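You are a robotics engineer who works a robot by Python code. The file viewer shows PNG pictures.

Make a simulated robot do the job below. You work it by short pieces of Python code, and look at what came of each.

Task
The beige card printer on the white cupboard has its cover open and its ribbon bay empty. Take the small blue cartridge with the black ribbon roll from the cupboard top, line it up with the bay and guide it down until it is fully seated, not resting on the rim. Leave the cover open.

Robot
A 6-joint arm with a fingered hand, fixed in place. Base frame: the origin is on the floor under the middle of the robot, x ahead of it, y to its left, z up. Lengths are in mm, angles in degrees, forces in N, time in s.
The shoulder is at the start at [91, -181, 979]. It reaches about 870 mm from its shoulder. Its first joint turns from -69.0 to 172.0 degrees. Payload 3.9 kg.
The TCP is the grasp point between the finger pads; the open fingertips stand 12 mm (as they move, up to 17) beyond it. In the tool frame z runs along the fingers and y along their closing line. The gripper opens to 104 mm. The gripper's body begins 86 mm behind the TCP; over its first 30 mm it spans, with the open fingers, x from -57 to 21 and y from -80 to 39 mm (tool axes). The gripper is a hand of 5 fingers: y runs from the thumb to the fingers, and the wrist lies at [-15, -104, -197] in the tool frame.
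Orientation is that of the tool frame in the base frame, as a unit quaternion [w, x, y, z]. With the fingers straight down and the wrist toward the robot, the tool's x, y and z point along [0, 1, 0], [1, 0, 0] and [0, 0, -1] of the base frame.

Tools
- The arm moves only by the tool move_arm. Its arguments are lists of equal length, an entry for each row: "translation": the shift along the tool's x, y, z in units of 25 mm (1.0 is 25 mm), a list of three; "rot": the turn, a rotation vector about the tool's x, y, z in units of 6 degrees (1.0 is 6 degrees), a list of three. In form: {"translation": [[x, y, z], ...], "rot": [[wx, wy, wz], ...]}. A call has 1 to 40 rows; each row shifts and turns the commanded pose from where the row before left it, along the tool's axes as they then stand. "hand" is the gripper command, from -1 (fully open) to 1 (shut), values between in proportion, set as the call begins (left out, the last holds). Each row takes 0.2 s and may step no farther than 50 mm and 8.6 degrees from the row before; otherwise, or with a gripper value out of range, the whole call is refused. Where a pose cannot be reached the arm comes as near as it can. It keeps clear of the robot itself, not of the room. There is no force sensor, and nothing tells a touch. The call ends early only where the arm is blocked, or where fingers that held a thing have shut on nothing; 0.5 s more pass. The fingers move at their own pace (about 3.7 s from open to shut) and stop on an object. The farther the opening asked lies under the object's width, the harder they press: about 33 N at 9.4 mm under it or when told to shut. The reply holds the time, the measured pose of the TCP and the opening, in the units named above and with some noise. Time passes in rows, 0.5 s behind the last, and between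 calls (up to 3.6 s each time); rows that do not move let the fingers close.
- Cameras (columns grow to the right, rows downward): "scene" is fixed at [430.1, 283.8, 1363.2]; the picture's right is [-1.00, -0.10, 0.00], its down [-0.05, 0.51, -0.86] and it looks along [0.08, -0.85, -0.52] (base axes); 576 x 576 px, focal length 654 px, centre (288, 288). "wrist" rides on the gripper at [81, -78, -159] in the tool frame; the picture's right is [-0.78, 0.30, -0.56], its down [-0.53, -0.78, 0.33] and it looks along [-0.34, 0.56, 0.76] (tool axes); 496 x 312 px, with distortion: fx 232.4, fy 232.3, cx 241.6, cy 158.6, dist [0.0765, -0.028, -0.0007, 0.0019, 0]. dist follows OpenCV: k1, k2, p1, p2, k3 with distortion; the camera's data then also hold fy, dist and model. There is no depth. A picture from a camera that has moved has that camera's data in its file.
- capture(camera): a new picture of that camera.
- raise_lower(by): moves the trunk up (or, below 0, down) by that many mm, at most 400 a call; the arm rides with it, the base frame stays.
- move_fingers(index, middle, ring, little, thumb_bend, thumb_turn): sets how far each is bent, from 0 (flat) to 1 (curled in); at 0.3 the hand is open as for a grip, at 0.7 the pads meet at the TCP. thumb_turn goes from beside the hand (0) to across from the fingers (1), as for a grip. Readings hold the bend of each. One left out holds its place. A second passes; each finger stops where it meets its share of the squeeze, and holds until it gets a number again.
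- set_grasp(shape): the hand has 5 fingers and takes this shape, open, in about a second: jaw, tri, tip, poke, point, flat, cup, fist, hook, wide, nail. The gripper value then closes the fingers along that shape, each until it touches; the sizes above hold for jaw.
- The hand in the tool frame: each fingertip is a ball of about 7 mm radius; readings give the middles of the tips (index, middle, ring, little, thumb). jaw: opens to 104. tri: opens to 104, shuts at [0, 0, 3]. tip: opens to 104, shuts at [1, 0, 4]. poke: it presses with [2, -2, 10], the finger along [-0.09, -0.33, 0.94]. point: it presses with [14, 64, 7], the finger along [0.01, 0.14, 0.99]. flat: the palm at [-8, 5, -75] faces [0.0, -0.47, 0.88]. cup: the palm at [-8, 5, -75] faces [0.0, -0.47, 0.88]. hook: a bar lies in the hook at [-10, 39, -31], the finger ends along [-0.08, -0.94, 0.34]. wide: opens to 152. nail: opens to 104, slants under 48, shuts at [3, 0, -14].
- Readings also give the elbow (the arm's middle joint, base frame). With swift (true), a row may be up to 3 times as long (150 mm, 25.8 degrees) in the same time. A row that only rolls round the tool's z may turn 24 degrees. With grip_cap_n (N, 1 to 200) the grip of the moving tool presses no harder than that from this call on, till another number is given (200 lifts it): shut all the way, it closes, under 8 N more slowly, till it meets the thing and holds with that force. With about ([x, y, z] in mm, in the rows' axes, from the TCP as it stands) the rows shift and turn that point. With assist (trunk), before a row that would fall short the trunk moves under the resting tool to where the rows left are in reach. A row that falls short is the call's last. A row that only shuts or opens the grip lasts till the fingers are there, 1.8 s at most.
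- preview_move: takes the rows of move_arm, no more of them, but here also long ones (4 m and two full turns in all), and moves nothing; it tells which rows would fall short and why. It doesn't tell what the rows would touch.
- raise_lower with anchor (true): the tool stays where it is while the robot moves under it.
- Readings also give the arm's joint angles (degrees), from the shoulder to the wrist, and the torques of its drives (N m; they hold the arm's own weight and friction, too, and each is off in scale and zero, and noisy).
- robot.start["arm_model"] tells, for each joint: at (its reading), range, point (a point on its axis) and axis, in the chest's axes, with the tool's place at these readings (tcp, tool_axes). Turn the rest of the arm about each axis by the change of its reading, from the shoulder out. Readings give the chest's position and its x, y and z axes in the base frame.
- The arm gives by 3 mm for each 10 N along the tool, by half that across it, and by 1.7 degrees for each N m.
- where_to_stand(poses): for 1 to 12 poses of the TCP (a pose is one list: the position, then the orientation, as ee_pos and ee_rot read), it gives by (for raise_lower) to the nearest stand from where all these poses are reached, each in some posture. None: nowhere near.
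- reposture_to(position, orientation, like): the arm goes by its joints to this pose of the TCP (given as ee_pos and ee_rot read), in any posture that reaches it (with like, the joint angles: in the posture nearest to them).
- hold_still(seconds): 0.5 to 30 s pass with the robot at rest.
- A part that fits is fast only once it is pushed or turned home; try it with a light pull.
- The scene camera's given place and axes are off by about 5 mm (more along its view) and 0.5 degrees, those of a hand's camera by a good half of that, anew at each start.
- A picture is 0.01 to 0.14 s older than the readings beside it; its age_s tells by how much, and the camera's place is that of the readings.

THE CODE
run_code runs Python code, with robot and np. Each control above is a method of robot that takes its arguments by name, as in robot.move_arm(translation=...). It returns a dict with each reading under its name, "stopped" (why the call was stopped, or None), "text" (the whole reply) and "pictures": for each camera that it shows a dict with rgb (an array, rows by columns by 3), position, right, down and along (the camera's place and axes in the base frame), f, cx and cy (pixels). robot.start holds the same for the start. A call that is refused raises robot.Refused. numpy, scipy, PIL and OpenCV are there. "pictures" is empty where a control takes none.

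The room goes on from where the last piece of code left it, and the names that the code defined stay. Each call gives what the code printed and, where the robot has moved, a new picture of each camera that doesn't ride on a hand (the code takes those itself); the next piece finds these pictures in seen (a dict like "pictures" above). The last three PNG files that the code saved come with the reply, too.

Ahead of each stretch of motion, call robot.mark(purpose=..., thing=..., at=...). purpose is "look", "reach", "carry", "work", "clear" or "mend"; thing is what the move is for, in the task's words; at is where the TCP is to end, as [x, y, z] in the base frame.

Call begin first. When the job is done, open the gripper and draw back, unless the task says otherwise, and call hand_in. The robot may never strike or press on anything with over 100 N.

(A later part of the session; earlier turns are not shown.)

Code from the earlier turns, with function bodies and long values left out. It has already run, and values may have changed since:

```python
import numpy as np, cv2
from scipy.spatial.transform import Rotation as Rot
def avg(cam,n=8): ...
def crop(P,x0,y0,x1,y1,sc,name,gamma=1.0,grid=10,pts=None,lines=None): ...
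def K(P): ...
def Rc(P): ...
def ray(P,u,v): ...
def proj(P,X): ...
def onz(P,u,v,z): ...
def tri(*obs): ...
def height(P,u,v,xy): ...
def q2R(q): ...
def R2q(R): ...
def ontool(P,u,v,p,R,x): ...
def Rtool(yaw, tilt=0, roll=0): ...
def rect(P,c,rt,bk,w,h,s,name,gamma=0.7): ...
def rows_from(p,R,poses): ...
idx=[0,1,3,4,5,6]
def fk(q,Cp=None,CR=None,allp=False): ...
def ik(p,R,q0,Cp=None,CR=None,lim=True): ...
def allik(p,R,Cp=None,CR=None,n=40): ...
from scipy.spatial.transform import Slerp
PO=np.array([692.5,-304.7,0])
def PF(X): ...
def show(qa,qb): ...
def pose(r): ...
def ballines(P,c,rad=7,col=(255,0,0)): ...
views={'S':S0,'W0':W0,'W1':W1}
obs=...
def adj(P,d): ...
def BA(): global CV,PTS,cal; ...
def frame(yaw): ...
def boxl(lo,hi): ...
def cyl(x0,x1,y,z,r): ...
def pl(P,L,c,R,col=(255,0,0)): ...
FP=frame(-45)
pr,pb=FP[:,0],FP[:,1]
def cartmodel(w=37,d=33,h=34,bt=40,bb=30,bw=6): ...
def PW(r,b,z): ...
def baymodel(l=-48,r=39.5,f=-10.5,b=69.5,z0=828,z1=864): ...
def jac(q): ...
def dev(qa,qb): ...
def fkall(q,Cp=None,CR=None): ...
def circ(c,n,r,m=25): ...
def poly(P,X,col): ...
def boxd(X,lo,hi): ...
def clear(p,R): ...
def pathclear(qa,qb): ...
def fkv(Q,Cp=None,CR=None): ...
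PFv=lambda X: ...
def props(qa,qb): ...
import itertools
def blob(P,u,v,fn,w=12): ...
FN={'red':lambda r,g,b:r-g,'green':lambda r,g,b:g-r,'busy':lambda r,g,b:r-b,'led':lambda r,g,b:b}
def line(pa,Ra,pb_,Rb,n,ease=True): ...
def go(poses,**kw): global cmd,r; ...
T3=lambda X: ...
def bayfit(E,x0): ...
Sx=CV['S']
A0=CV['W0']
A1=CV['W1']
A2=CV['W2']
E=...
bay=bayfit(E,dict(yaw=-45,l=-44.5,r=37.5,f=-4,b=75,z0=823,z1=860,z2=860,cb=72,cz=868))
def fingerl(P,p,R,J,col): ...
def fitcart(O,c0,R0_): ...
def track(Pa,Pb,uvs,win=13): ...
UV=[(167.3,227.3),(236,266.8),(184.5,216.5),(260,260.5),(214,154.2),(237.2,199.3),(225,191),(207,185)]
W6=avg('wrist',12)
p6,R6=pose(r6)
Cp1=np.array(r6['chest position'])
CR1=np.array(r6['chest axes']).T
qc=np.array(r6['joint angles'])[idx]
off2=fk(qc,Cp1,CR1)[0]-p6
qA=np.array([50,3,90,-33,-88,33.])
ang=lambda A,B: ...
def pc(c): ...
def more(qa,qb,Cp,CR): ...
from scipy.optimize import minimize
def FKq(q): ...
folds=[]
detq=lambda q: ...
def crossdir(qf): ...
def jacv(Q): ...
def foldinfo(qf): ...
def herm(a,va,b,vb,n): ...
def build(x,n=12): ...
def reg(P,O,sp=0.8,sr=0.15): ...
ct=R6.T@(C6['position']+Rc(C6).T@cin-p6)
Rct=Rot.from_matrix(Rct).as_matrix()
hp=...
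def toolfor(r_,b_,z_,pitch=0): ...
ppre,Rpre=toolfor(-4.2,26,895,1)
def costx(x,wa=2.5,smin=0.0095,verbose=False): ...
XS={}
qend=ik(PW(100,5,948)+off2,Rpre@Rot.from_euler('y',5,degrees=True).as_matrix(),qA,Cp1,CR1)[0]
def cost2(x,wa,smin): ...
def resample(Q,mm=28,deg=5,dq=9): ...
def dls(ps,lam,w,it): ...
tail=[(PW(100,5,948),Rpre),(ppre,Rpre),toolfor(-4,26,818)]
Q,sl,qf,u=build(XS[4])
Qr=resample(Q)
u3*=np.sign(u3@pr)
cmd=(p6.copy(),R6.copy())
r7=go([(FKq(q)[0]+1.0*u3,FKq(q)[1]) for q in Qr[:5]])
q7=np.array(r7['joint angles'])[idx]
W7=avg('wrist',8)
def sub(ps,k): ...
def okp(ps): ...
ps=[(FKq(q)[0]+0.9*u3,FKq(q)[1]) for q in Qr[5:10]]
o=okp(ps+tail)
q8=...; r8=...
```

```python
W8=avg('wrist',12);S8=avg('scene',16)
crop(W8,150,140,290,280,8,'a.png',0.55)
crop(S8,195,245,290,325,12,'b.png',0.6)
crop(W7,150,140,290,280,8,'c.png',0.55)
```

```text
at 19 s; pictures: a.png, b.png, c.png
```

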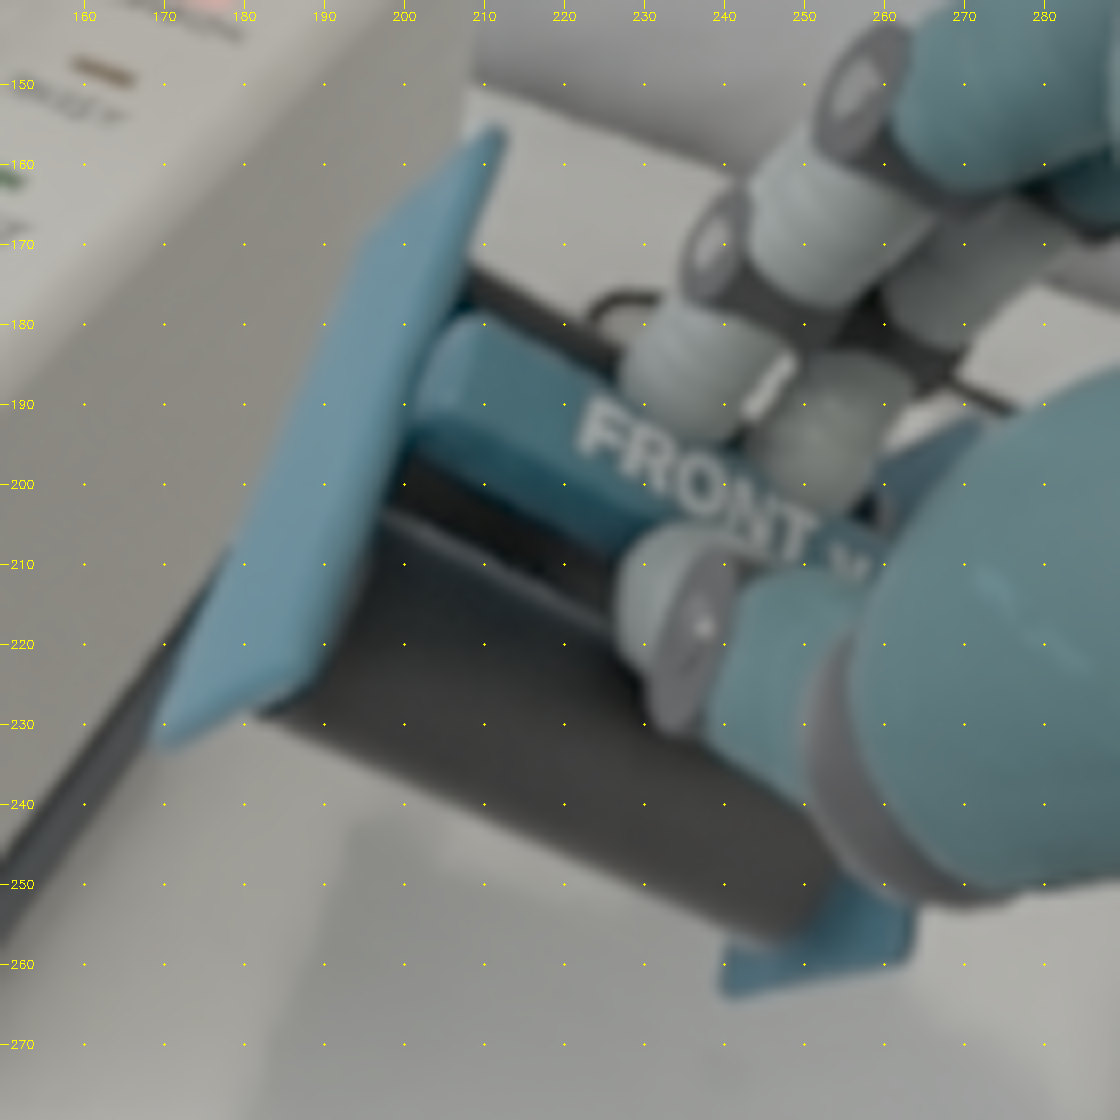

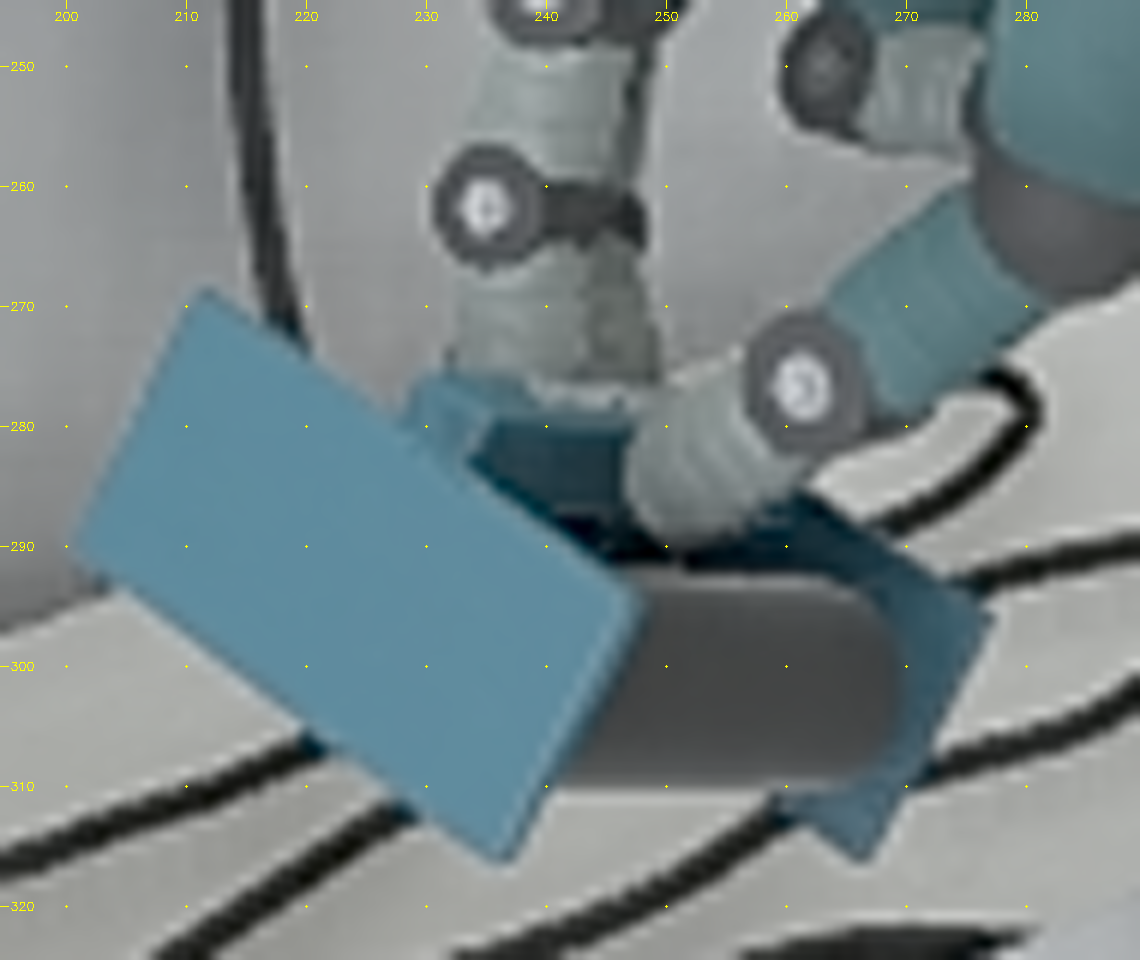

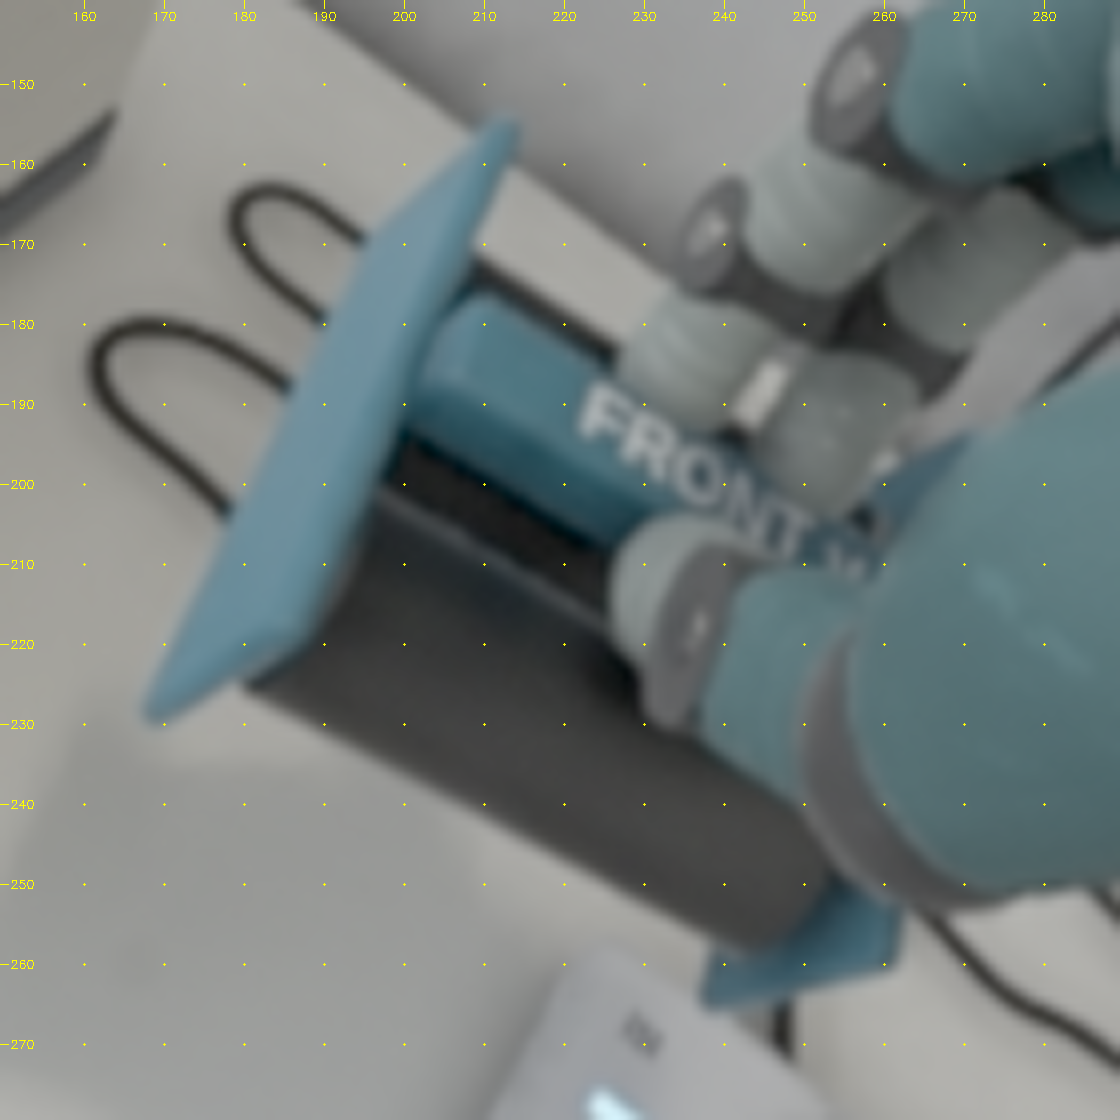

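```python
p8,R8=pose(r8);C8=adj(W8,cal[6:12])
C8r=reg(C8,[(PTS[k],blob(W8,*proj(C8,PTS[k])[0],FN[k],8)) for k in('red','green','busy')],1.2,.2)
WO=[('cartLb',(169,233.2)),('cartRb',(240,263.8)),('cartLft',(185.8,223.2)),('cartRft',(262.6,259.5)),('cartLbt',(211.8,155.2)),('O',(237.6,199.8))]
O=[(C8r,k,uv) for k,uv in WO]+[(Sx,'cartLb',(236.5,316.4)),(Sx,'cartRb',(266.6,316.2)),(Sx,'cartLft',(247.5,294.6)),(Sx,'cartRft',(277.2,295.7)),(Sx,'cartLbt',(211.5,268.4)),(Sx,'cartLbb',(200.9,289.6))]
c8,RC8=fitcart(O,p8+R8@ct,R8@Rct)
cin=Rc(C8r)@(c8-C8r['position']);Rin=Rc(C8r)@RC8
Rct0,ct0=Rct,ct
ct=R8.T@(C8['position']+Rc(C8).T@cin-p8);Rct=Rot.from_matrix(R8.T@Rc(C8).T@Rin).as_matrix()
print(ct0,ct,np.degrees(cv2.Rodrigues(Rct0.T@Rct)[0].ravel()))
handpts=np.vstack([hp,[list(ct+Rct@np.array([x,y,z]))+[0] for x,y,z in itertools.product((-37,0,37),(-33,33),(0,34))]])
ppre,Rpre=toolfor(-4.2,24.5,890,1)
def bez(P,Ra,Rb,n,rend=1.0):
    from math import comb
    t=np.linspace(0,1,400)[:,None];m=len(P)-1;X=sum(comb(m,i)*t**i*(1-t)**(m-i)*np.array(P[i]) for i in range(m+1))
    c=np.r_[0,np.cumsum(np.linalg.norm(np.diff(X,axis=0),axis=1))];c/=c[-1]
    s=np.arange(1,n+1)/n;s=0.4*s+0.6*(3*s**2-2*s**3);sl=Slerp([0,1],Rot.from_matrix([Ra,Rb]))
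    return [(np.array([np.interp(v,c,X[:,i]) for i in range(3)]),sl(min(1,v/rend)).as_matrix()) for v in s]
ps=bez([cmd[0],PW(150,-5,945),PW(40,5,965),ppre],cmd[1],Rpre,13,0.85)
q=q8.copy()
for p,R in ps:
    q=ik(p+off2,R,q,Cp1,CR1)[0];print(PF(p).round(),q.round(),round(clear(p,R)))
o=okp(ps+[toolfor(-4,26,818)]);print(o)
if o[0] and min(clear(*x) for x in ps)>6 and np.linalg.norm(ct-ct0)<4:
    r9=go(ps);p9,R9=pose(r9)
    W9=avg('wrist',16);C9=adj(W9,cal[6:12]);S9=avg('scene',16)
    BM=baymodel(bay['l'],bay['r'],bay['f'],bay['b'],bay['z0'],bay['z2'])
    crop(W9,100,90,340,312,5,'a.png',0.6,lines=pl(C9,BM,PO,FP))
    crop(S9,10,260,190,440,6,'b.png',0.6)
```

```text
reg shift [-0.59 -0.92 -0.88] [0.14 0.19 0.09] [-0.1  0.   0.2  0.  -0.2  0.1]
res [ 0.5 -0.9 -0.   0.1 -0.2  0.6 -0.1  0.1 -0.  -0.3 -0.2  0.1 -0.8  0.3 -0.3  0.1  1.  -0.7  0.5 -0.6  0.1 -0.1 -0.2  1.1]
[ 0.61 -0.62 38.86] [-1.02 -2.05 37.58] [ 1.45 -1.08  3.09]
[196.   2. 928.] [  9.  56. 113.  24. -55.  73.] 61
[184.   1. 932.] [ 15.  48. 112.  22. -64.  66.] 55
[169.   0. 936.] [ 22.  40. 111.  18. -72.  59.] 46
[150.   0. 940.] [ 29.  32. 108.  12. -79.  52.] 41
[131.   1. 944.] [ 35.  24. 104.   4. -85.  47.] 39
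[109.   2. 947.] [ 41.  18.  99.  -3. -87.  42.] 33
[ 88.   4. 948.] [ 46.  12.  93. -11. -89.  39.] 34
[ 66.   6. 948.] [ 50.   8.  85. -17. -88.  38.] 30
[ 46.   9. 947.] [ 54.   5.  78. -23. -87.  38.] 26
[ 29.  13. 943.] [ 58.   2.  70. -27. -86.  39.] 21
[ 14.  16. 938.] [ 60.   1.  64. -29. -84.  41.] 18
[  3.  19. 933.] [ 61.   0.  60. -30. -82.  42.] 13
[ -4.  22. 928.] [ 62.  -0.  58. -30. -80.  43.] 11
(True, 'every row is in reach')
None time: 22.2
ee_pos: [712.6, -319.5, 927.4]
ee_rot: [0.055, 0.928, 0.367, 0.035]
grip_width: 10.5
shape: tri
bend: [0.66, 0.66, 1.0, 1.0, 0.68, 1.0]
fingertips: [[9.3, 11.9, 3.6], [-9.9, 13.9, 3.1], [-24.2, -5.3, -64.7], [-36.6, -6.7, -69.1], [-0.1, -8.5, 1.9]]
joint angles: [62.3, 0.1, 0.0, 57.5, -30.4, -80.3, 43.4]
joint torques: [20.43, 0.52, 0.06, 7.0, -1.23, 0.76, 0.04]
elbow: [331.9, -183.0, 989.9]
joints allow a turn about the tool's z of: [40.0, -100.0]
trunk travel left (down, up): [-257.0, 200.0]
chest position: [0.8, -2.1, 1153.2]
chest axes: [[0.9941, 0.0002, -0.1085], [0.0, 1.0, 0.0021], [0.1085, -0.0021, 0.9941]]
err [ 1.81 -2.46 -0.14] [-0.1   0.26 -0.12]
at 22 s; pictures: scene, a.png, b.png
```

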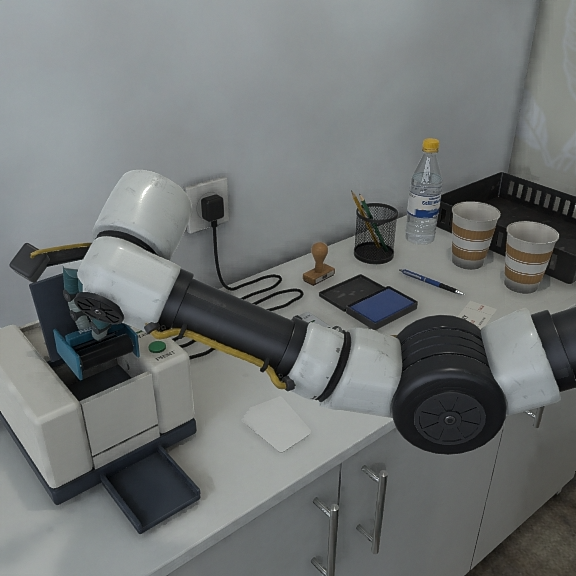

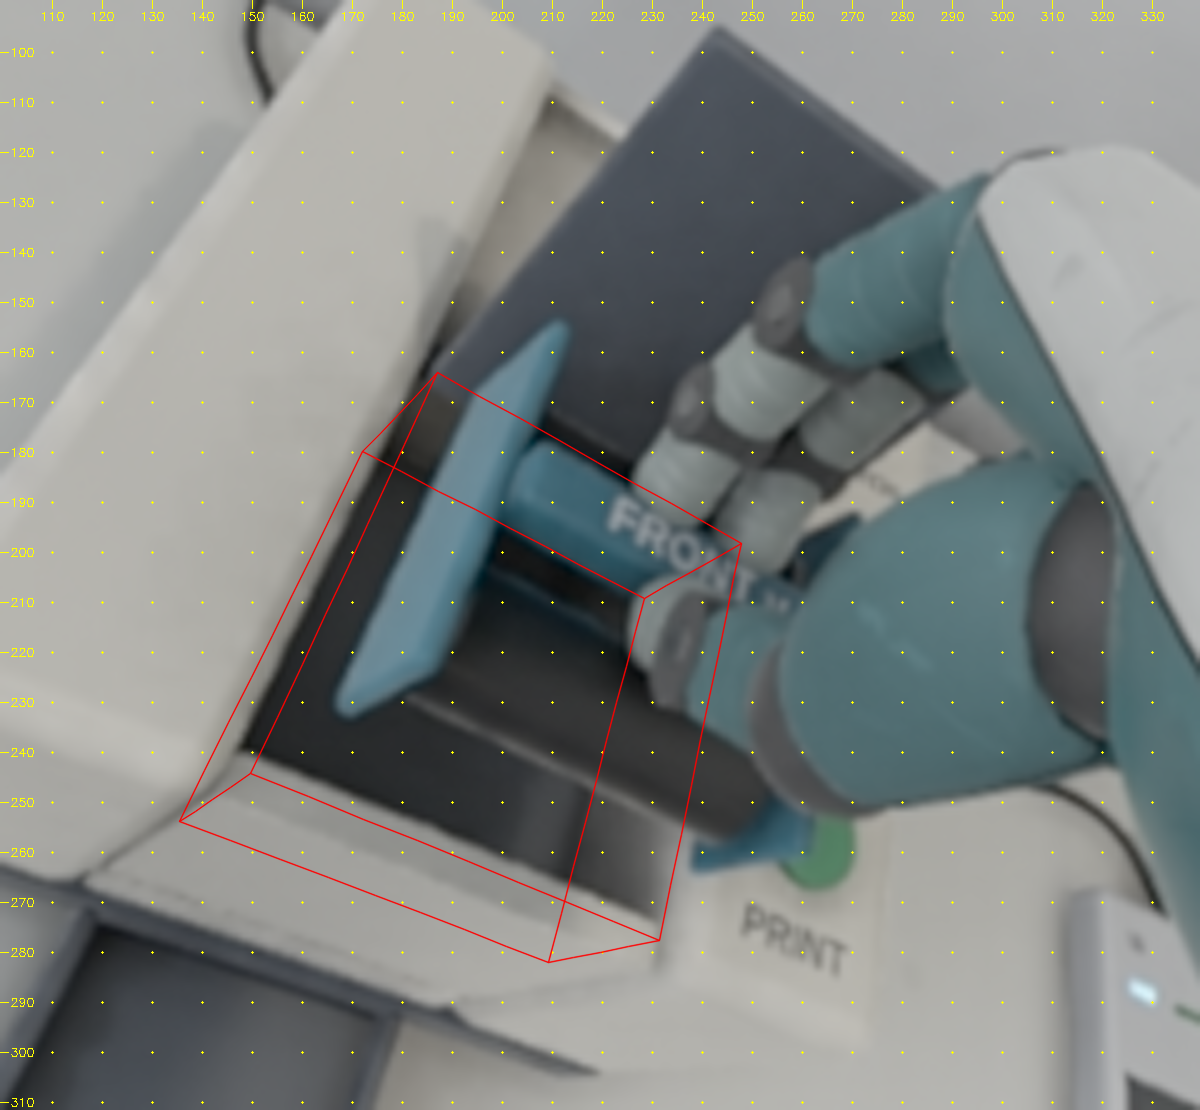

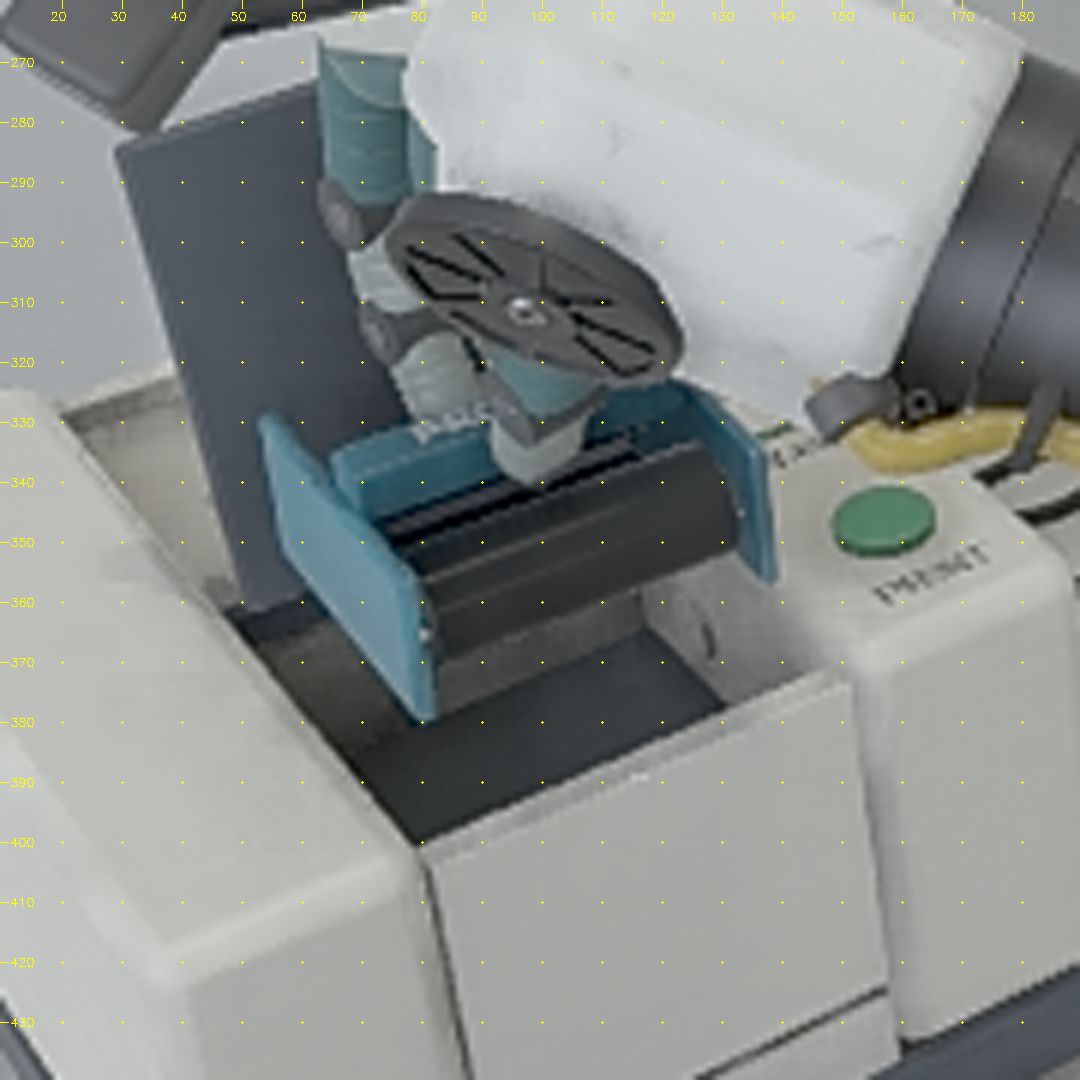

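```python
crop(W9,130,140,250,290,8,'a.png',0.5)
crop(W9,215,215,345,312,9,'b.png',0.7)
crop(S9,45,315,160,410,10,'c.png',0.6)
print({k:proj(C9,PTS[k])[0] for k in('covL','btn','led','pad1','sw')},blob(W9,328,288,FN['led'],7))
```

```text
{'covL': array([243.51,  98.93]), 'btn': array([262.95, 259.59]), 'led': array([327.51, 289.34]), 'pad1': array([323.72, 305.28]), 'sw': array([343.55, 287.33])} (328.11, 287.87)
at 22 s; pictures: a.png, b.png, c.png
```

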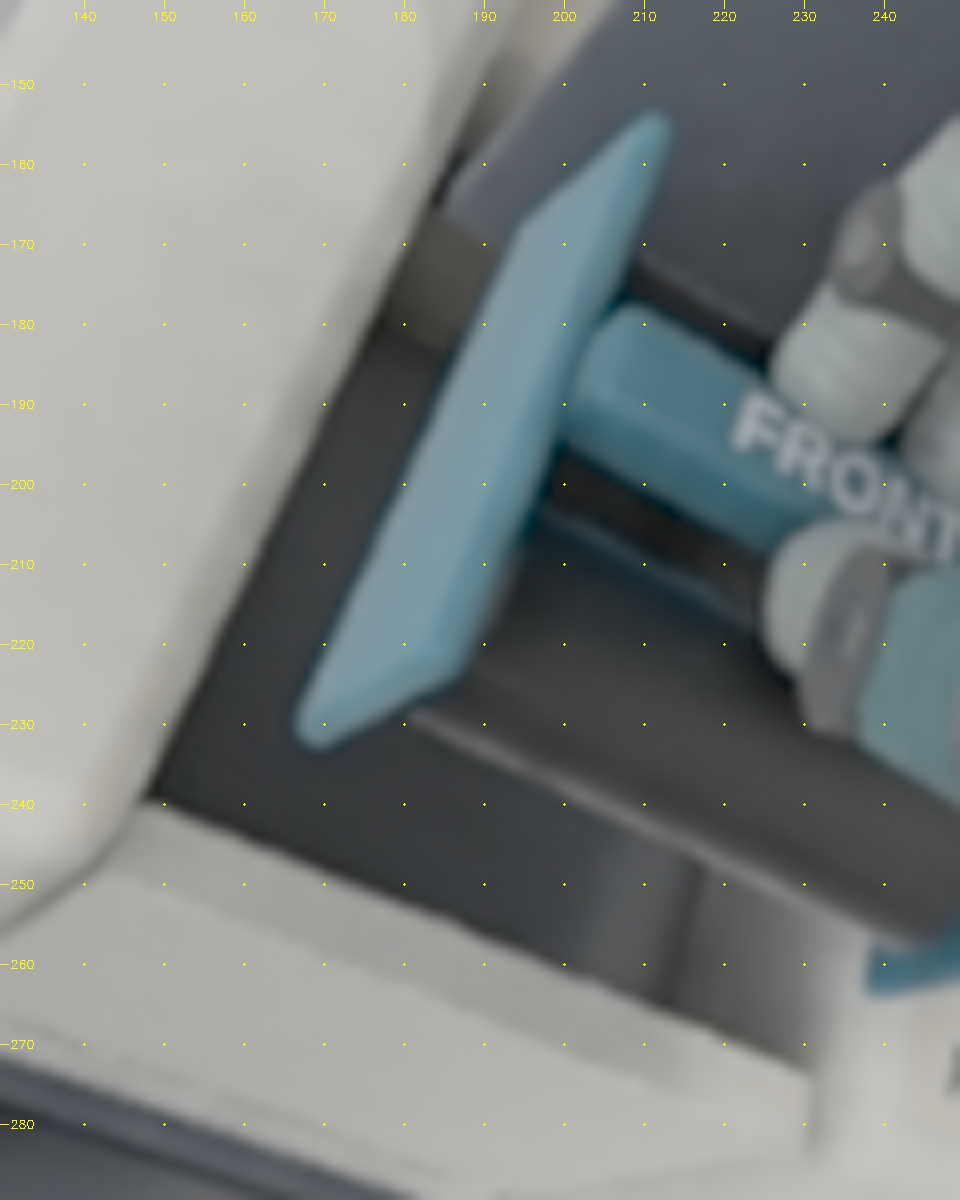

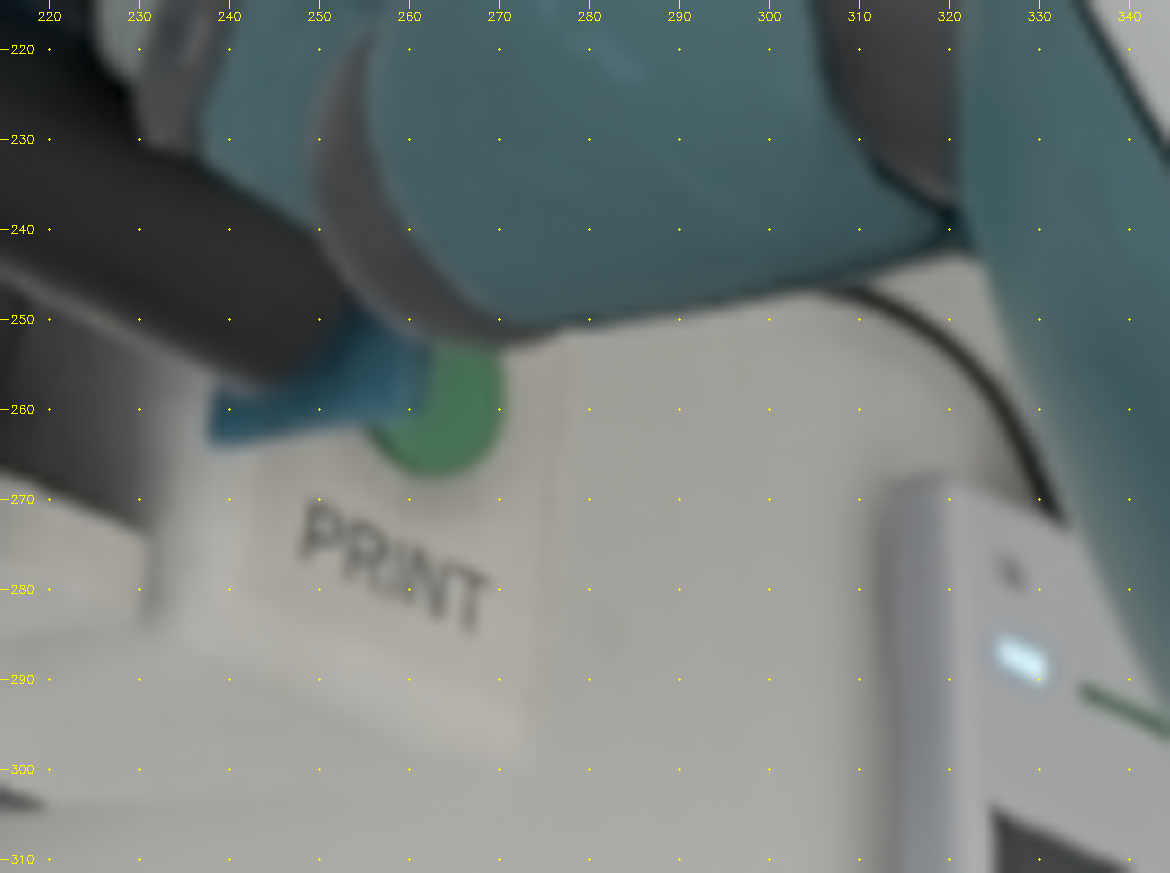

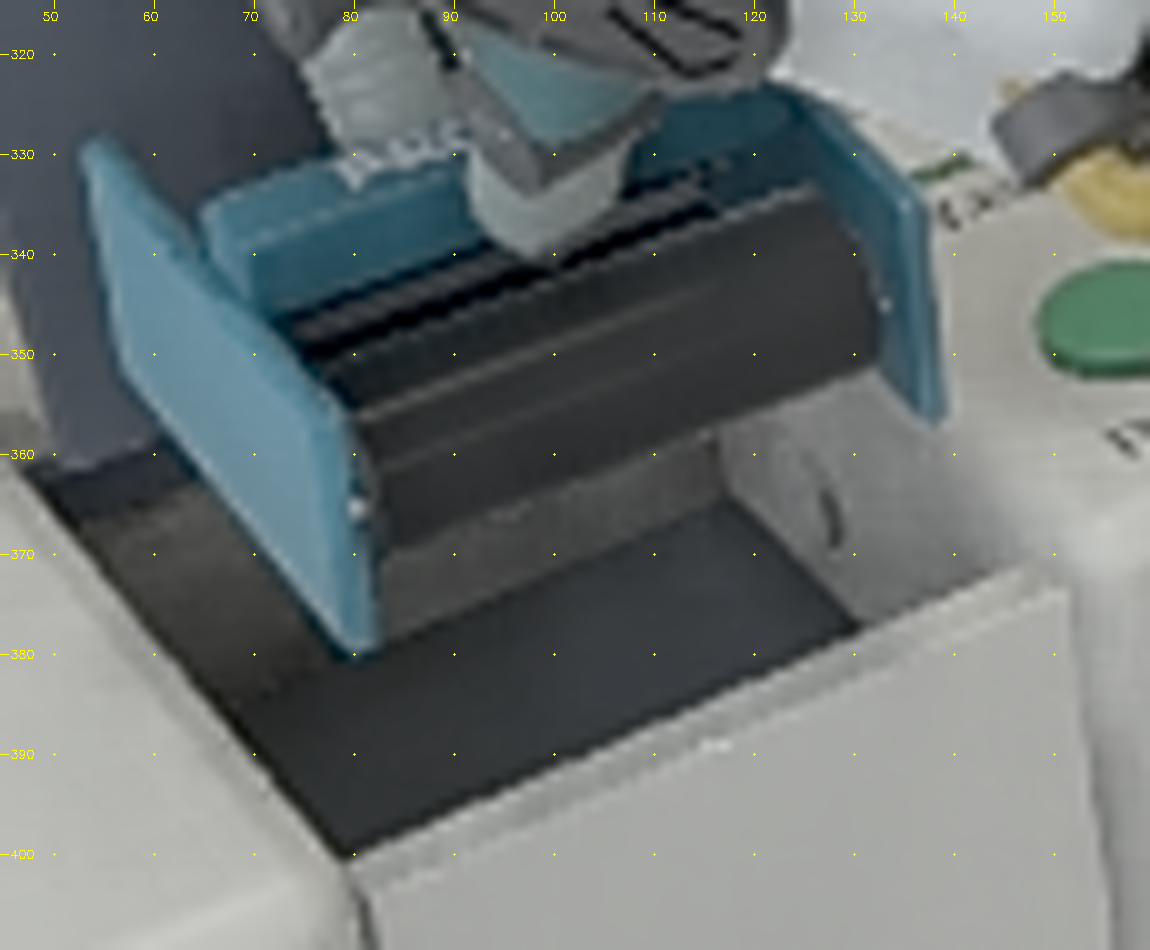

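```python
views['W6']=W6;views['W9']=W9
for k,v in {'red':(154.23,127.32),'green':(118.62,161.9),'busy':(138.09,142.88),'led':(244.45,293.75),'btn':(79.3,198.8),'covR':(143,42)}.items(): obs[k]['W6']=v
for k,v in {'led':(328.11,287.87),'pad1':(324.6,304),'btn':(263,257.8),'covL':(242.8,95.5)}.items(): obs[k]['W9']=v
obs['covLb']={'S':(51.3,361.9),'W9':(184.7,166)}
obs['covRb']={'S':(115.5,336.3),'W1':(101.5,87.7),'W2':(131,47),'W6':(95.3,135.7)}
obs['fwR']={'S':(148,370.8),'W9':(230.8,273.7)}
obs['fwL']={'S':(79.3,400.5),'W9':(147.7,239.3)}
for k,a,b in(('Lb',(80.5,380),(168.8,232.5)),('Rb',(138.2,356.7),(238.2,263.8)),('Lft',(77.3,355.6),(185.2,222.5)),('Rft',(135.7,334.3),(260.4,260)),('Lbt',(53.8,328.8),(211.4,154))): obs['h'+k]={'S':a,'W9':b}
import io,contextlib
BA()
Sx=CV['S'];B9=CV['W9'];B6=CV['W6']
mp={id(P):v for P,v in zip([E[0][0],A0,A1,A2],['S','W0','W1','W2'])}
E2=[(CV[mp[id(P)]],uv,e) for P,uv,e in E]+[(B9,(149,239.8),(None,'f','z2')),(B9,(230,273.3),(None,'f','z2')),(B9,(190,256.3),(None,'f','z2')),(B9,(181,181.3),(None,'b','z0')),(B9,(189,168.5),(None,'cb','cz')),(B9,(216.6,249),('r',None,'z0')),(B9,(212.5,265),('r',None,'z0')),(B6,(83,151),(None,'b','z0')),(B6,(20,109.3),(None,'b','z0'))]
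bay2=bayfit(E2,bay)
WO=[('cartLb',(168.8,232.5)),('cartRb',(238.2,263.8)),('cartLft',(185.2,222.5)),('cartRft',(260.4,260)),('cartLbt',(211.4,154)),('O',(236.3,199.7))]
O=[(B9,k,uv) for k,uv in WO]+[(Sx,'cart'+k,obs['h'+k]['S']) for k in('Lb','Rb','Lft','Rft','Lbt')]+[(Sx,'cartLbb',(56.7,351.8))]
c9,RC9=fitcart(O,p9+R9@ct,R9@Rct)
print('cart',PF(c9),np.degrees(cv2.Rodrigues(FP.T@RC9)[0].ravel()),'by readings',PF(p9+R9@ct))
BM=baymodel(bay2['l'],bay2['r'],bay2['f'],bay2['b'],bay2['z0'],bay2['z2'])
crop(W9,120,130,290,300,7,'a.png',0.55,lines=pl(B9,BM,PO,frame(bay2['yaw']))+pl(B9,cartmodel()[:24],c9,RC9,(255,255,0))+pl(B9,boxl([-37,-33,0],[37,33,.01]),np.r_[c9[:2],bay2['z2']],RC9,(0,255,0)))
```

```text
cal [ 1.93  2.1  -1.84 -0.03  0.02  0.27 -0.61 -1.98 -2.94 -0.23  0.13 -0.27] cost 26.91313893797343
btn [ 656.13 -363.97  872.82] [ 67.63  16.19 872.82] [(0.1, -0.1), (0.1, -0.6), (-0.0, 0.0), (-0.0, 0.2), (-0.1, -0.4)]
red [ 731.28 -439.5   869.95] [ 67.9  122.74 869.95] [(-0.0, -0.1), (0.0, -0.1), (0.1, -0.1), (-0.1, 0.1), (-0.1, 0.1)]
green [ 689.17 -397.16  869.51] [ 67.74  63.02 869.51] [(0.3, 0.1), (0.1, -0.1), (-0.0, -0.2), (-0.1, 0.1), (0.2, 0.0)]
covL [ 790.64 -335.13  972.25] [-47.88  90.91 972.25] [(0.1, -0.0), (0.5, -0.1), (-0.1, 0.0)]
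covR [ 728.04 -394.52  973.25] [ 38.38  88.65 973.25] [(0.1, 0.0), (-0.7, 0.5), (0.1, -0.2)]
cartLb [ 609.23 -413.2   729.91] [135.6   17.83 729.91] [(0.3, -0.2), (-0.3, 0.2), (0.1, -0.1), (-0.3, -0.1)]
cartRb [ 563.91 -469.39  729.48] [207.39  25.53 729.48] [(0.1, 0.0), (-0.2, -0.1), (0.1, -0.1)]
pad1 [ 505.18 -547.82  750.74] [304.37  39.46 750.74] [(-0.2, -0.1), (-0.0, 0.1), (0.1, 0.1), (-0.3, 0.1)]
pad2 [ 445.35 -604.74  752.35] [386.92  37.4  752.35] [(0.1, 0.1), (0.3, -0.2)]
pad3 [ 368.63 -527.51  752.69] [386.56 -71.46 752.69] [(-0.1, -0.1), (-0.2, 0.1)]
pad4 [ 428.22 -470.24  750.76] [303.93 -69.82 750.76] [(-0.0, -0.0), (-0.1, 0.0)]
led [ 517.79 -575.91  751.57] [315.32  68.23 751.57] [(0.0, -0.0), (0.2, 0.1), (-0.1, 0.0), (0.2, -0.0), (-0.1, -0.2), (-0.1, 0.2)]
sw [ 499.35 -616.84  755.71] [357.3   84.14 755.71] [(0.1, 0.1), (0.2, -0.1), (-0.0, 0.0)]
busy [ 710.42 -418.46  869.59] [ 67.77  93.12 869.59] [(0.1, -0.1), (0.1, -0.1), (0.1, -0.1), (-0.4, 0.0), (0.1, 0.1)]
cartRbt [ 615.21 -510.23  763.34] [199.98  90.68 763.34] [(-0.4, 0.2), (0.0, 0.3), (0.2, -0.1)]
cartRft [ 563.53 -468.09  763.9 ] [206.73  24.34 763.9 ] [(0.0, -0.0), (-0.0, -0.0)]
cartLft [ 607.8  -412.1   764.69] [135.84  16.05 764.69] [(0.5, 0.1), (-0.0, 0.1), (-0.0, -0.3)]
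V [ 601.24 -473.54  771.11] [183.92  54.86 771.11] [(-0.5, 0.1), (0.1, 0.3), (0.1, -0.0)]
cartLbt [ 661.32 -455.3   761.21] [128.53  84.44 761.21] [(0.0, 0.0), (-0.0, -0.0)]
covLb [ 777.19 -321.    870.45] [-48.37  71.41 870.45] [(-0.2, 0.0), (0.1, 0.1)]
covRb [ 716.27 -381.52  870.43] [ 37.51  71.13 870.43] [(0.0, 0.1), (0.1, -0.7), (0.3, 0.1), (-0.5, 0.2)]
fwR [ 658.9  -327.63  860.99] [ 39.97  -7.54 860.99] [(-0.1, 0.1), (0.1, 0.0)]
fwL [ 721.74 -264.69  862.19] [-48.96  -7.62 862.19] [(-0.3, 0.1), (0.2, 0.1)]
hLb [ 718.47 -273.59  885.74] [-40.36  -3.63 885.74] [(0.9, -0.2), (-0.3, -0.2)]
hRb [ 667.13 -324.05  884.86] [ 31.62  -4.26 884.86] [(0.1, -0.1), (-0.1, -0.0)]
hLft [ 717.38 -272.88  920.68] [-40.09  -4.9  920.68] [(-0.2, 0.1), (0.1, 0.1)]
hRft [ 665.98 -323.    918.42] [ 31.69  -5.81 918.42] [(0.0, -0.0), (-0.0, -0.0)]
hLbt [ 765.54 -321.62  919.88] [-39.68  63.61 919.88] [(-0.6, 0.1), (0.3, 0.2)]
[[-1.3, -0.3], [-0.5, 0.0], [0.3, 0.2], [0.2, -0.4], [0.2, -0.2], [-0.1, -0.5], [-0.0, 0.2]]
{'yaw': -45.2, 'l': -48.7, 'r': 38.2, 'f': -8.2, 'b': 82.1, 'z0': 818.2, 'z1': 854.3, 'z2': 862.7, 'cb': 70.6, 'cz': 870.5} [ 0.1 -0.1 -0.1  0.3 -0.3  0.4 -0.2  0.5 -0.2 -0.2  0.1 -0.2  0.3  0.1 -0.1 -0.  -0.4  0.4  0.6 -0.8 -0.6 -0.4 -0.4  0.1  0.3 -0.2  0.6 -0.2 -0.3
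 -0.4 -0.9 -0.4 -0.2 -0.   0.6  0. ]
res [-0.3 -1.  -0.4 -0.3 -0.1  0.8 -0.1 -0.4  0.1  1.3  0.1  0.6  0.2 -1.  -0.4 -0.2 -0.2 -0.2 -0.7 -0.4 -0.3 -0.   0.8  0.2]
cart [ -5.    28.15 886.75] [ 0.92  1.   -0.67] by readings [ -3.57  27.44 889.85]
at 22 s; pictures: a.png
```

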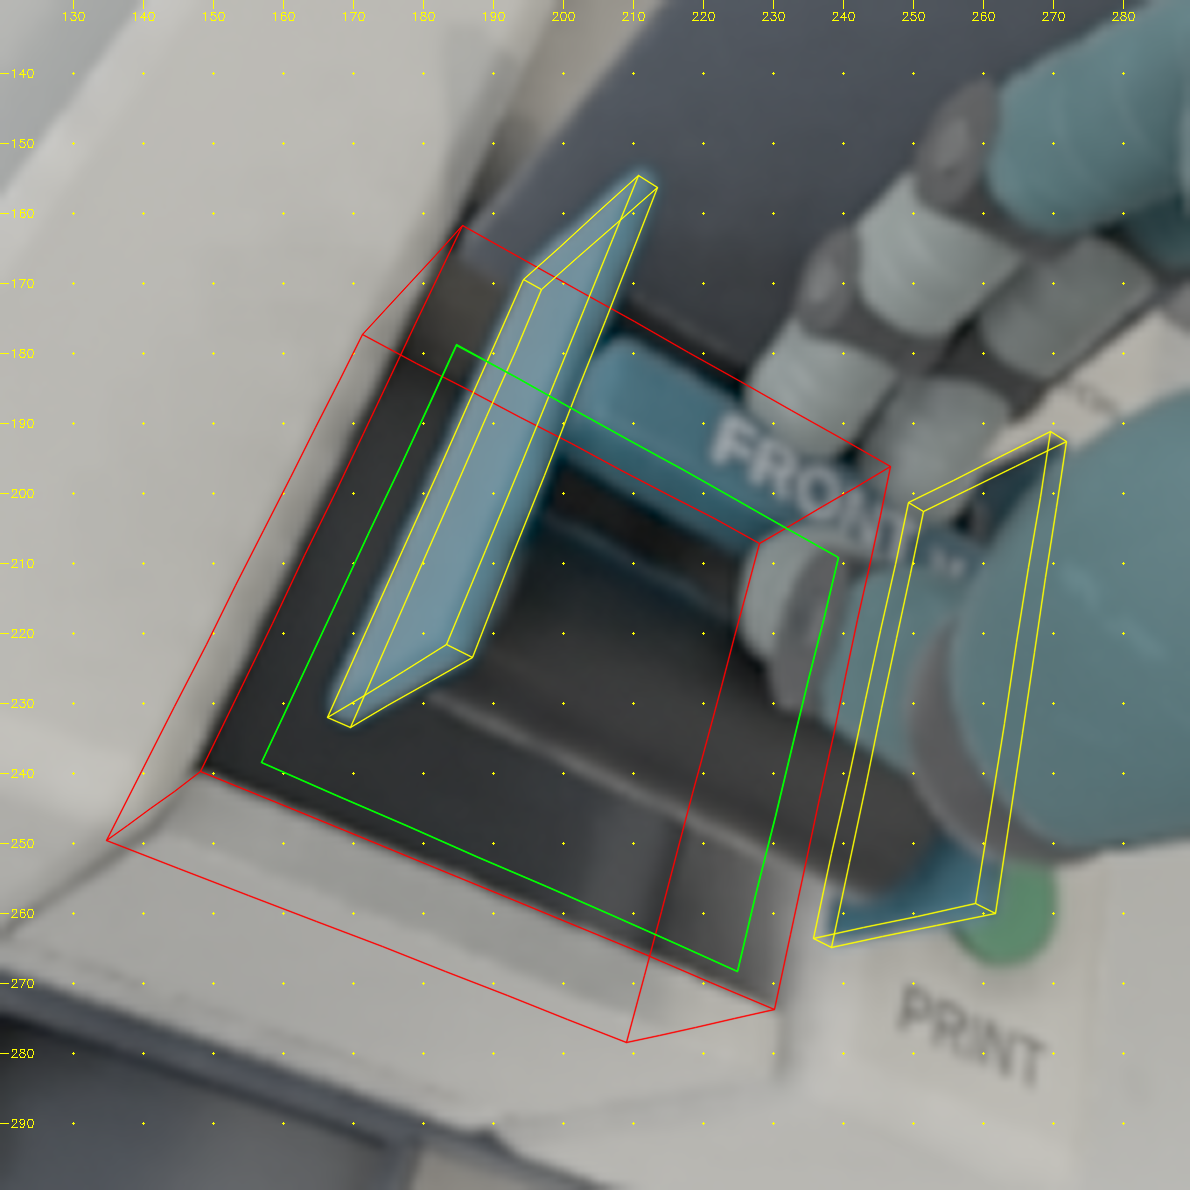

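```python
def moved(c,Rc_,cn,Rn):
    D=Rot.from_matrix(Rn@Rc_.T).as_matrix();return cmd[0]+(cn-c)+(D-np.eye(3))@(-cmd[1]@ct),D@cmd[1]
Rn=frame(-45.2)@Rot.from_euler('xy',[0.8,0.2],degrees=True).as_matrix()
pa,Ra=moved(c9,RC9,PW(-5,29.6,878),Rn)
ps=[(pa,Ra)]+[(pa-[0,0,dz],Ra) for dz in(9,18,27,35,42,47)]
r10=go(ps);p10,R10=pose(r10)
W10=avg('wrist',16);C10=adj(W10,cal[6:12]);S10=avg('scene',16)
crop(W10,130,110,330,312,6,'a.png',0.5)
crop(S10,10,290,190,440,6,'b.png',0.6)
print(track(W9,W10,[(236.3,199.7),(225,192),(185.2,222.5),(211.4,154)]).T)
```

```text
None time: 24.1
ee_pos: [714.6, -320.6, 873.9]
ee_rot: [0.058, 0.926, 0.371, 0.03]
grip_width: 10.5
shape: tri
bend: [0.66, 0.66, 1.0, 1.0, 0.68, 1.0]
fingertips: [[9.3, 11.9, 3.6], [-9.9, 13.9, 3.1], [-24.2, -5.3, -64.7], [-36.6, -6.7, -69.1], [-0.1, -8.5, 1.9]]
joint angles: [58.7, 0.2, 0.0, 53.4, -31.3, -73.8, 46.6]
joint torques: [20.13, 0.94, 0.06, 6.66, -1.35, 0.76, 0.04]
elbow: [320.1, -183.3, 974.0]
joints allow a turn about the tool's z of: [30.0, -90.0]
trunk travel left (down, up): [-257.0, 200.0]
chest position: [0.7, -2.2, 1153.2]
chest axes: [[0.9941, 0.0002, -0.1083], [0.0, 1.0, 0.0022], [0.1083, -0.0022, 0.9941]]
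err [ 2.37 -2.83  2.1 ] [-0.18  0.02 -0.13]
[[ -0.03   0.09  92.3  -32.75]
 [  0.02  -0.02 103.3   72.58]]
at 24 s; pictures: scene, a.png, b.png
```

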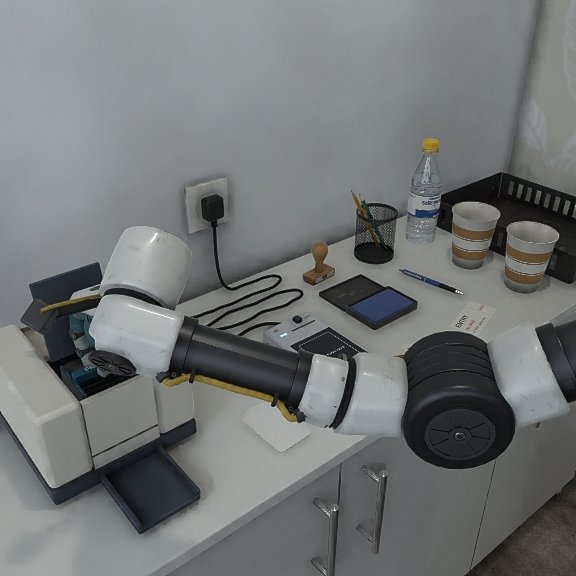

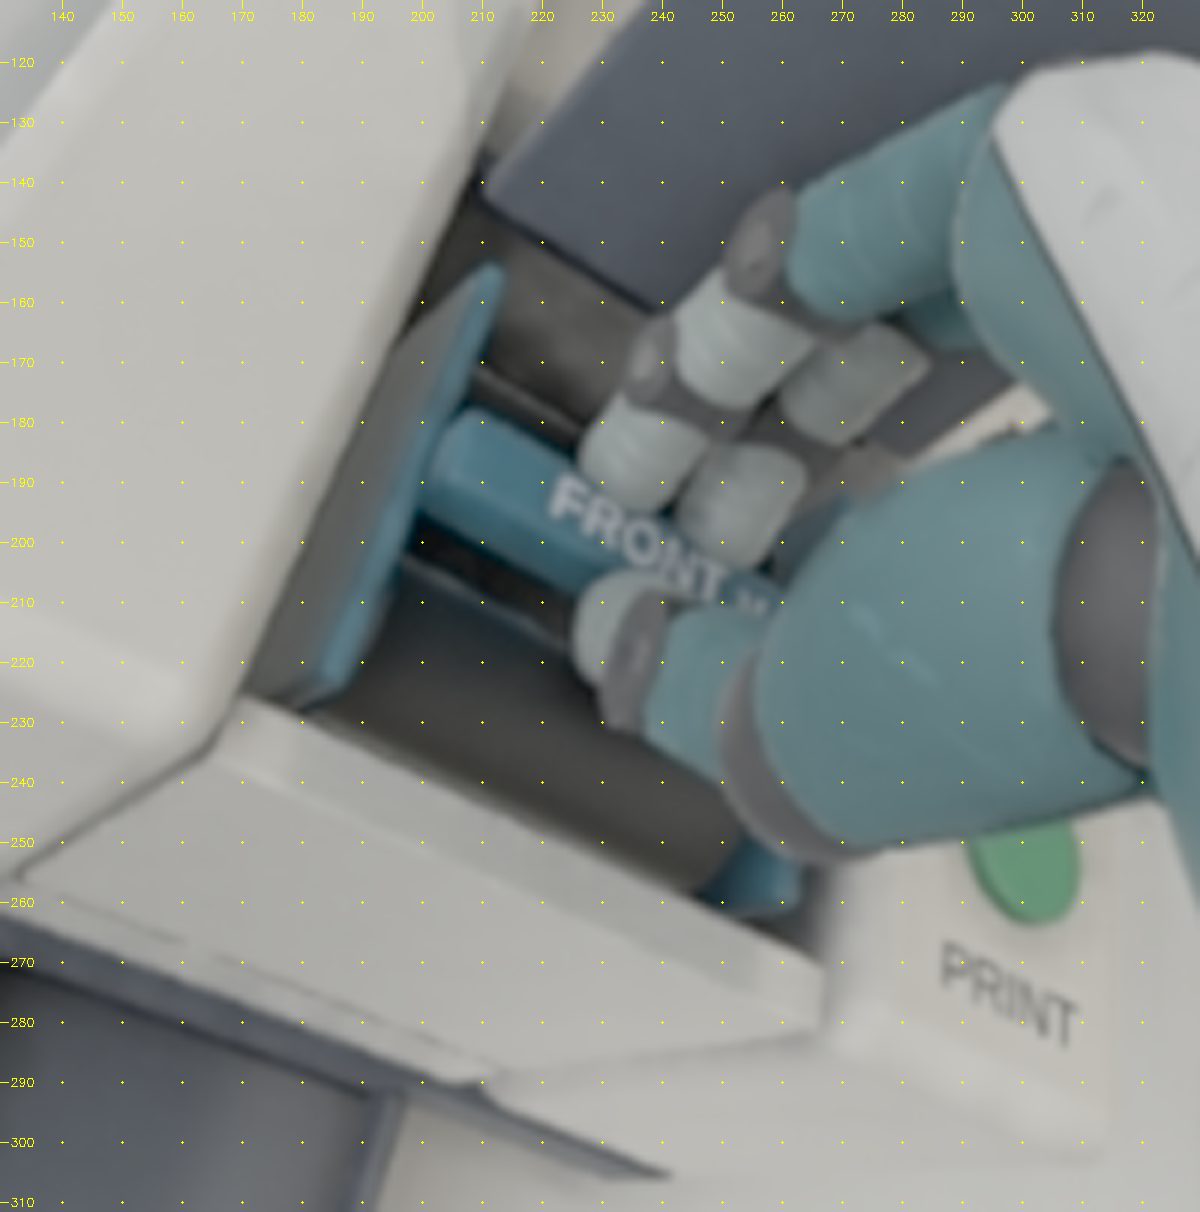

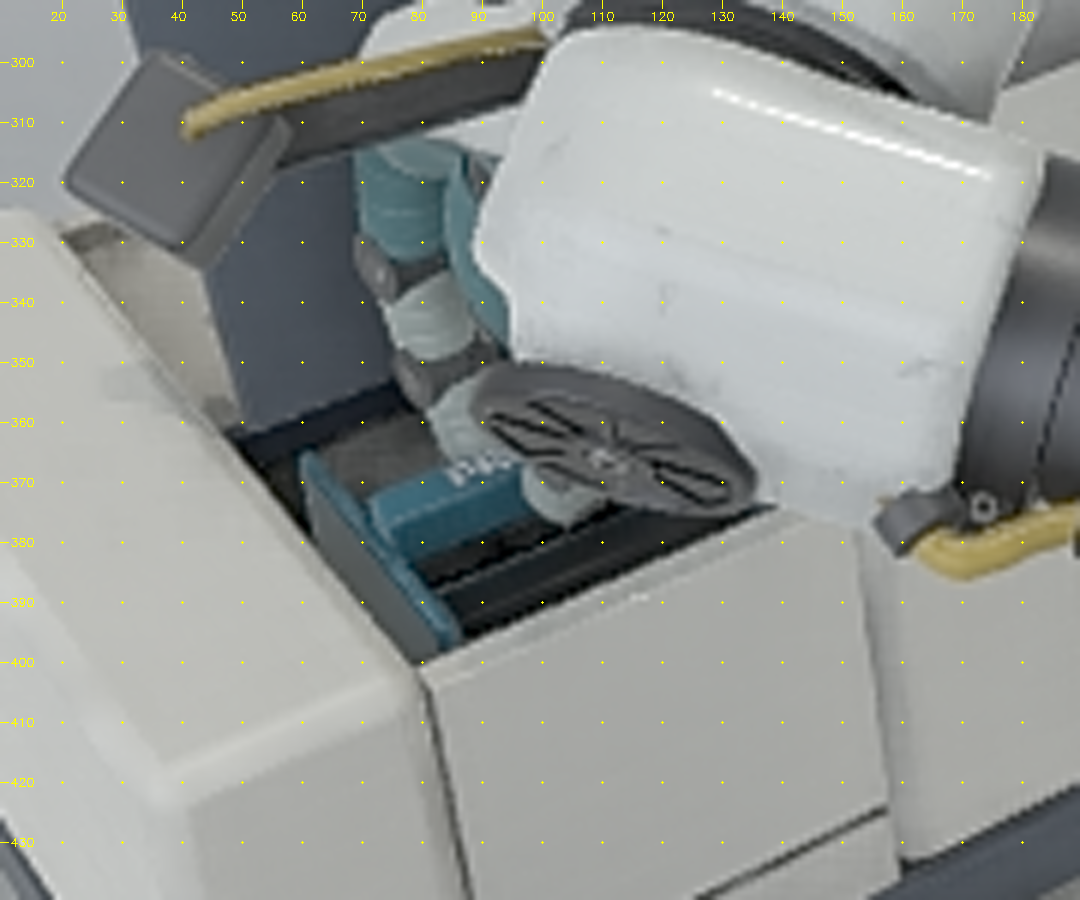

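```python
B10=reg(C10,[(PTS['covLb'],(209.8,141.8)),(PTS['fwL'],(169.5,224.8)),(PTS['fwR'],(267,271)),(PTS['led'],blob(W10,*proj(C10,PTS['led'])[0],FN['led'],7))][:3],1.2,.15)
WO=[('cartLft',(185.2,222.5)),('cartRft',(260.4,260)),('cartLbt',(211.4,154)),('O',(236.3,199.7))]
O=[(B10,k,uv) for k,uv in WO]+[(Sx,'cartLbt',(60.6,364.8)),(Sx,'cartLft',(84.3,394.5)),(Sx,'barL',(75.3,378))]
c10,RC10=fitcart(O,p10+R10@ct,R10@Rct)
print('cart',PF(c10),np.degrees(cv2.Rodrigues(FP.T@RC10)[0].ravel()))
cin=Rc(B9)@(c9-B9['position']);print('by cam',PF(B10['position']+Rc(B10).T@cin),'by readings',PF(c9+p10+R10@ct-p9-R9@ct))
kn=p10+R10@np.array([-9,43.5,-31.5]);print('knuckle',PF(kn))
```

```text
reg shift [ 0.26  1.39 -1.47] [-0.17  0.11 -0.05] [-0.  -0.4  0.4  0.4 -0.5 -0.1]
res [-0.5  0.5 -0.2 -0.6  0.8  0.4  0.4  0.2 -0.1  0.7 -0.2 -0.4 -0.6 -0.2]
cart [ -4.57  32.74 830.1 ] [ 2.39  0.21 -0.21]
by cam [ -4.6   31.8  829.34] by readings [ -5.2   30.41 833.26]
knuckle [  5.95  65.69 910.66]
at 24 s; pictures: none, as the robot has not moved
```

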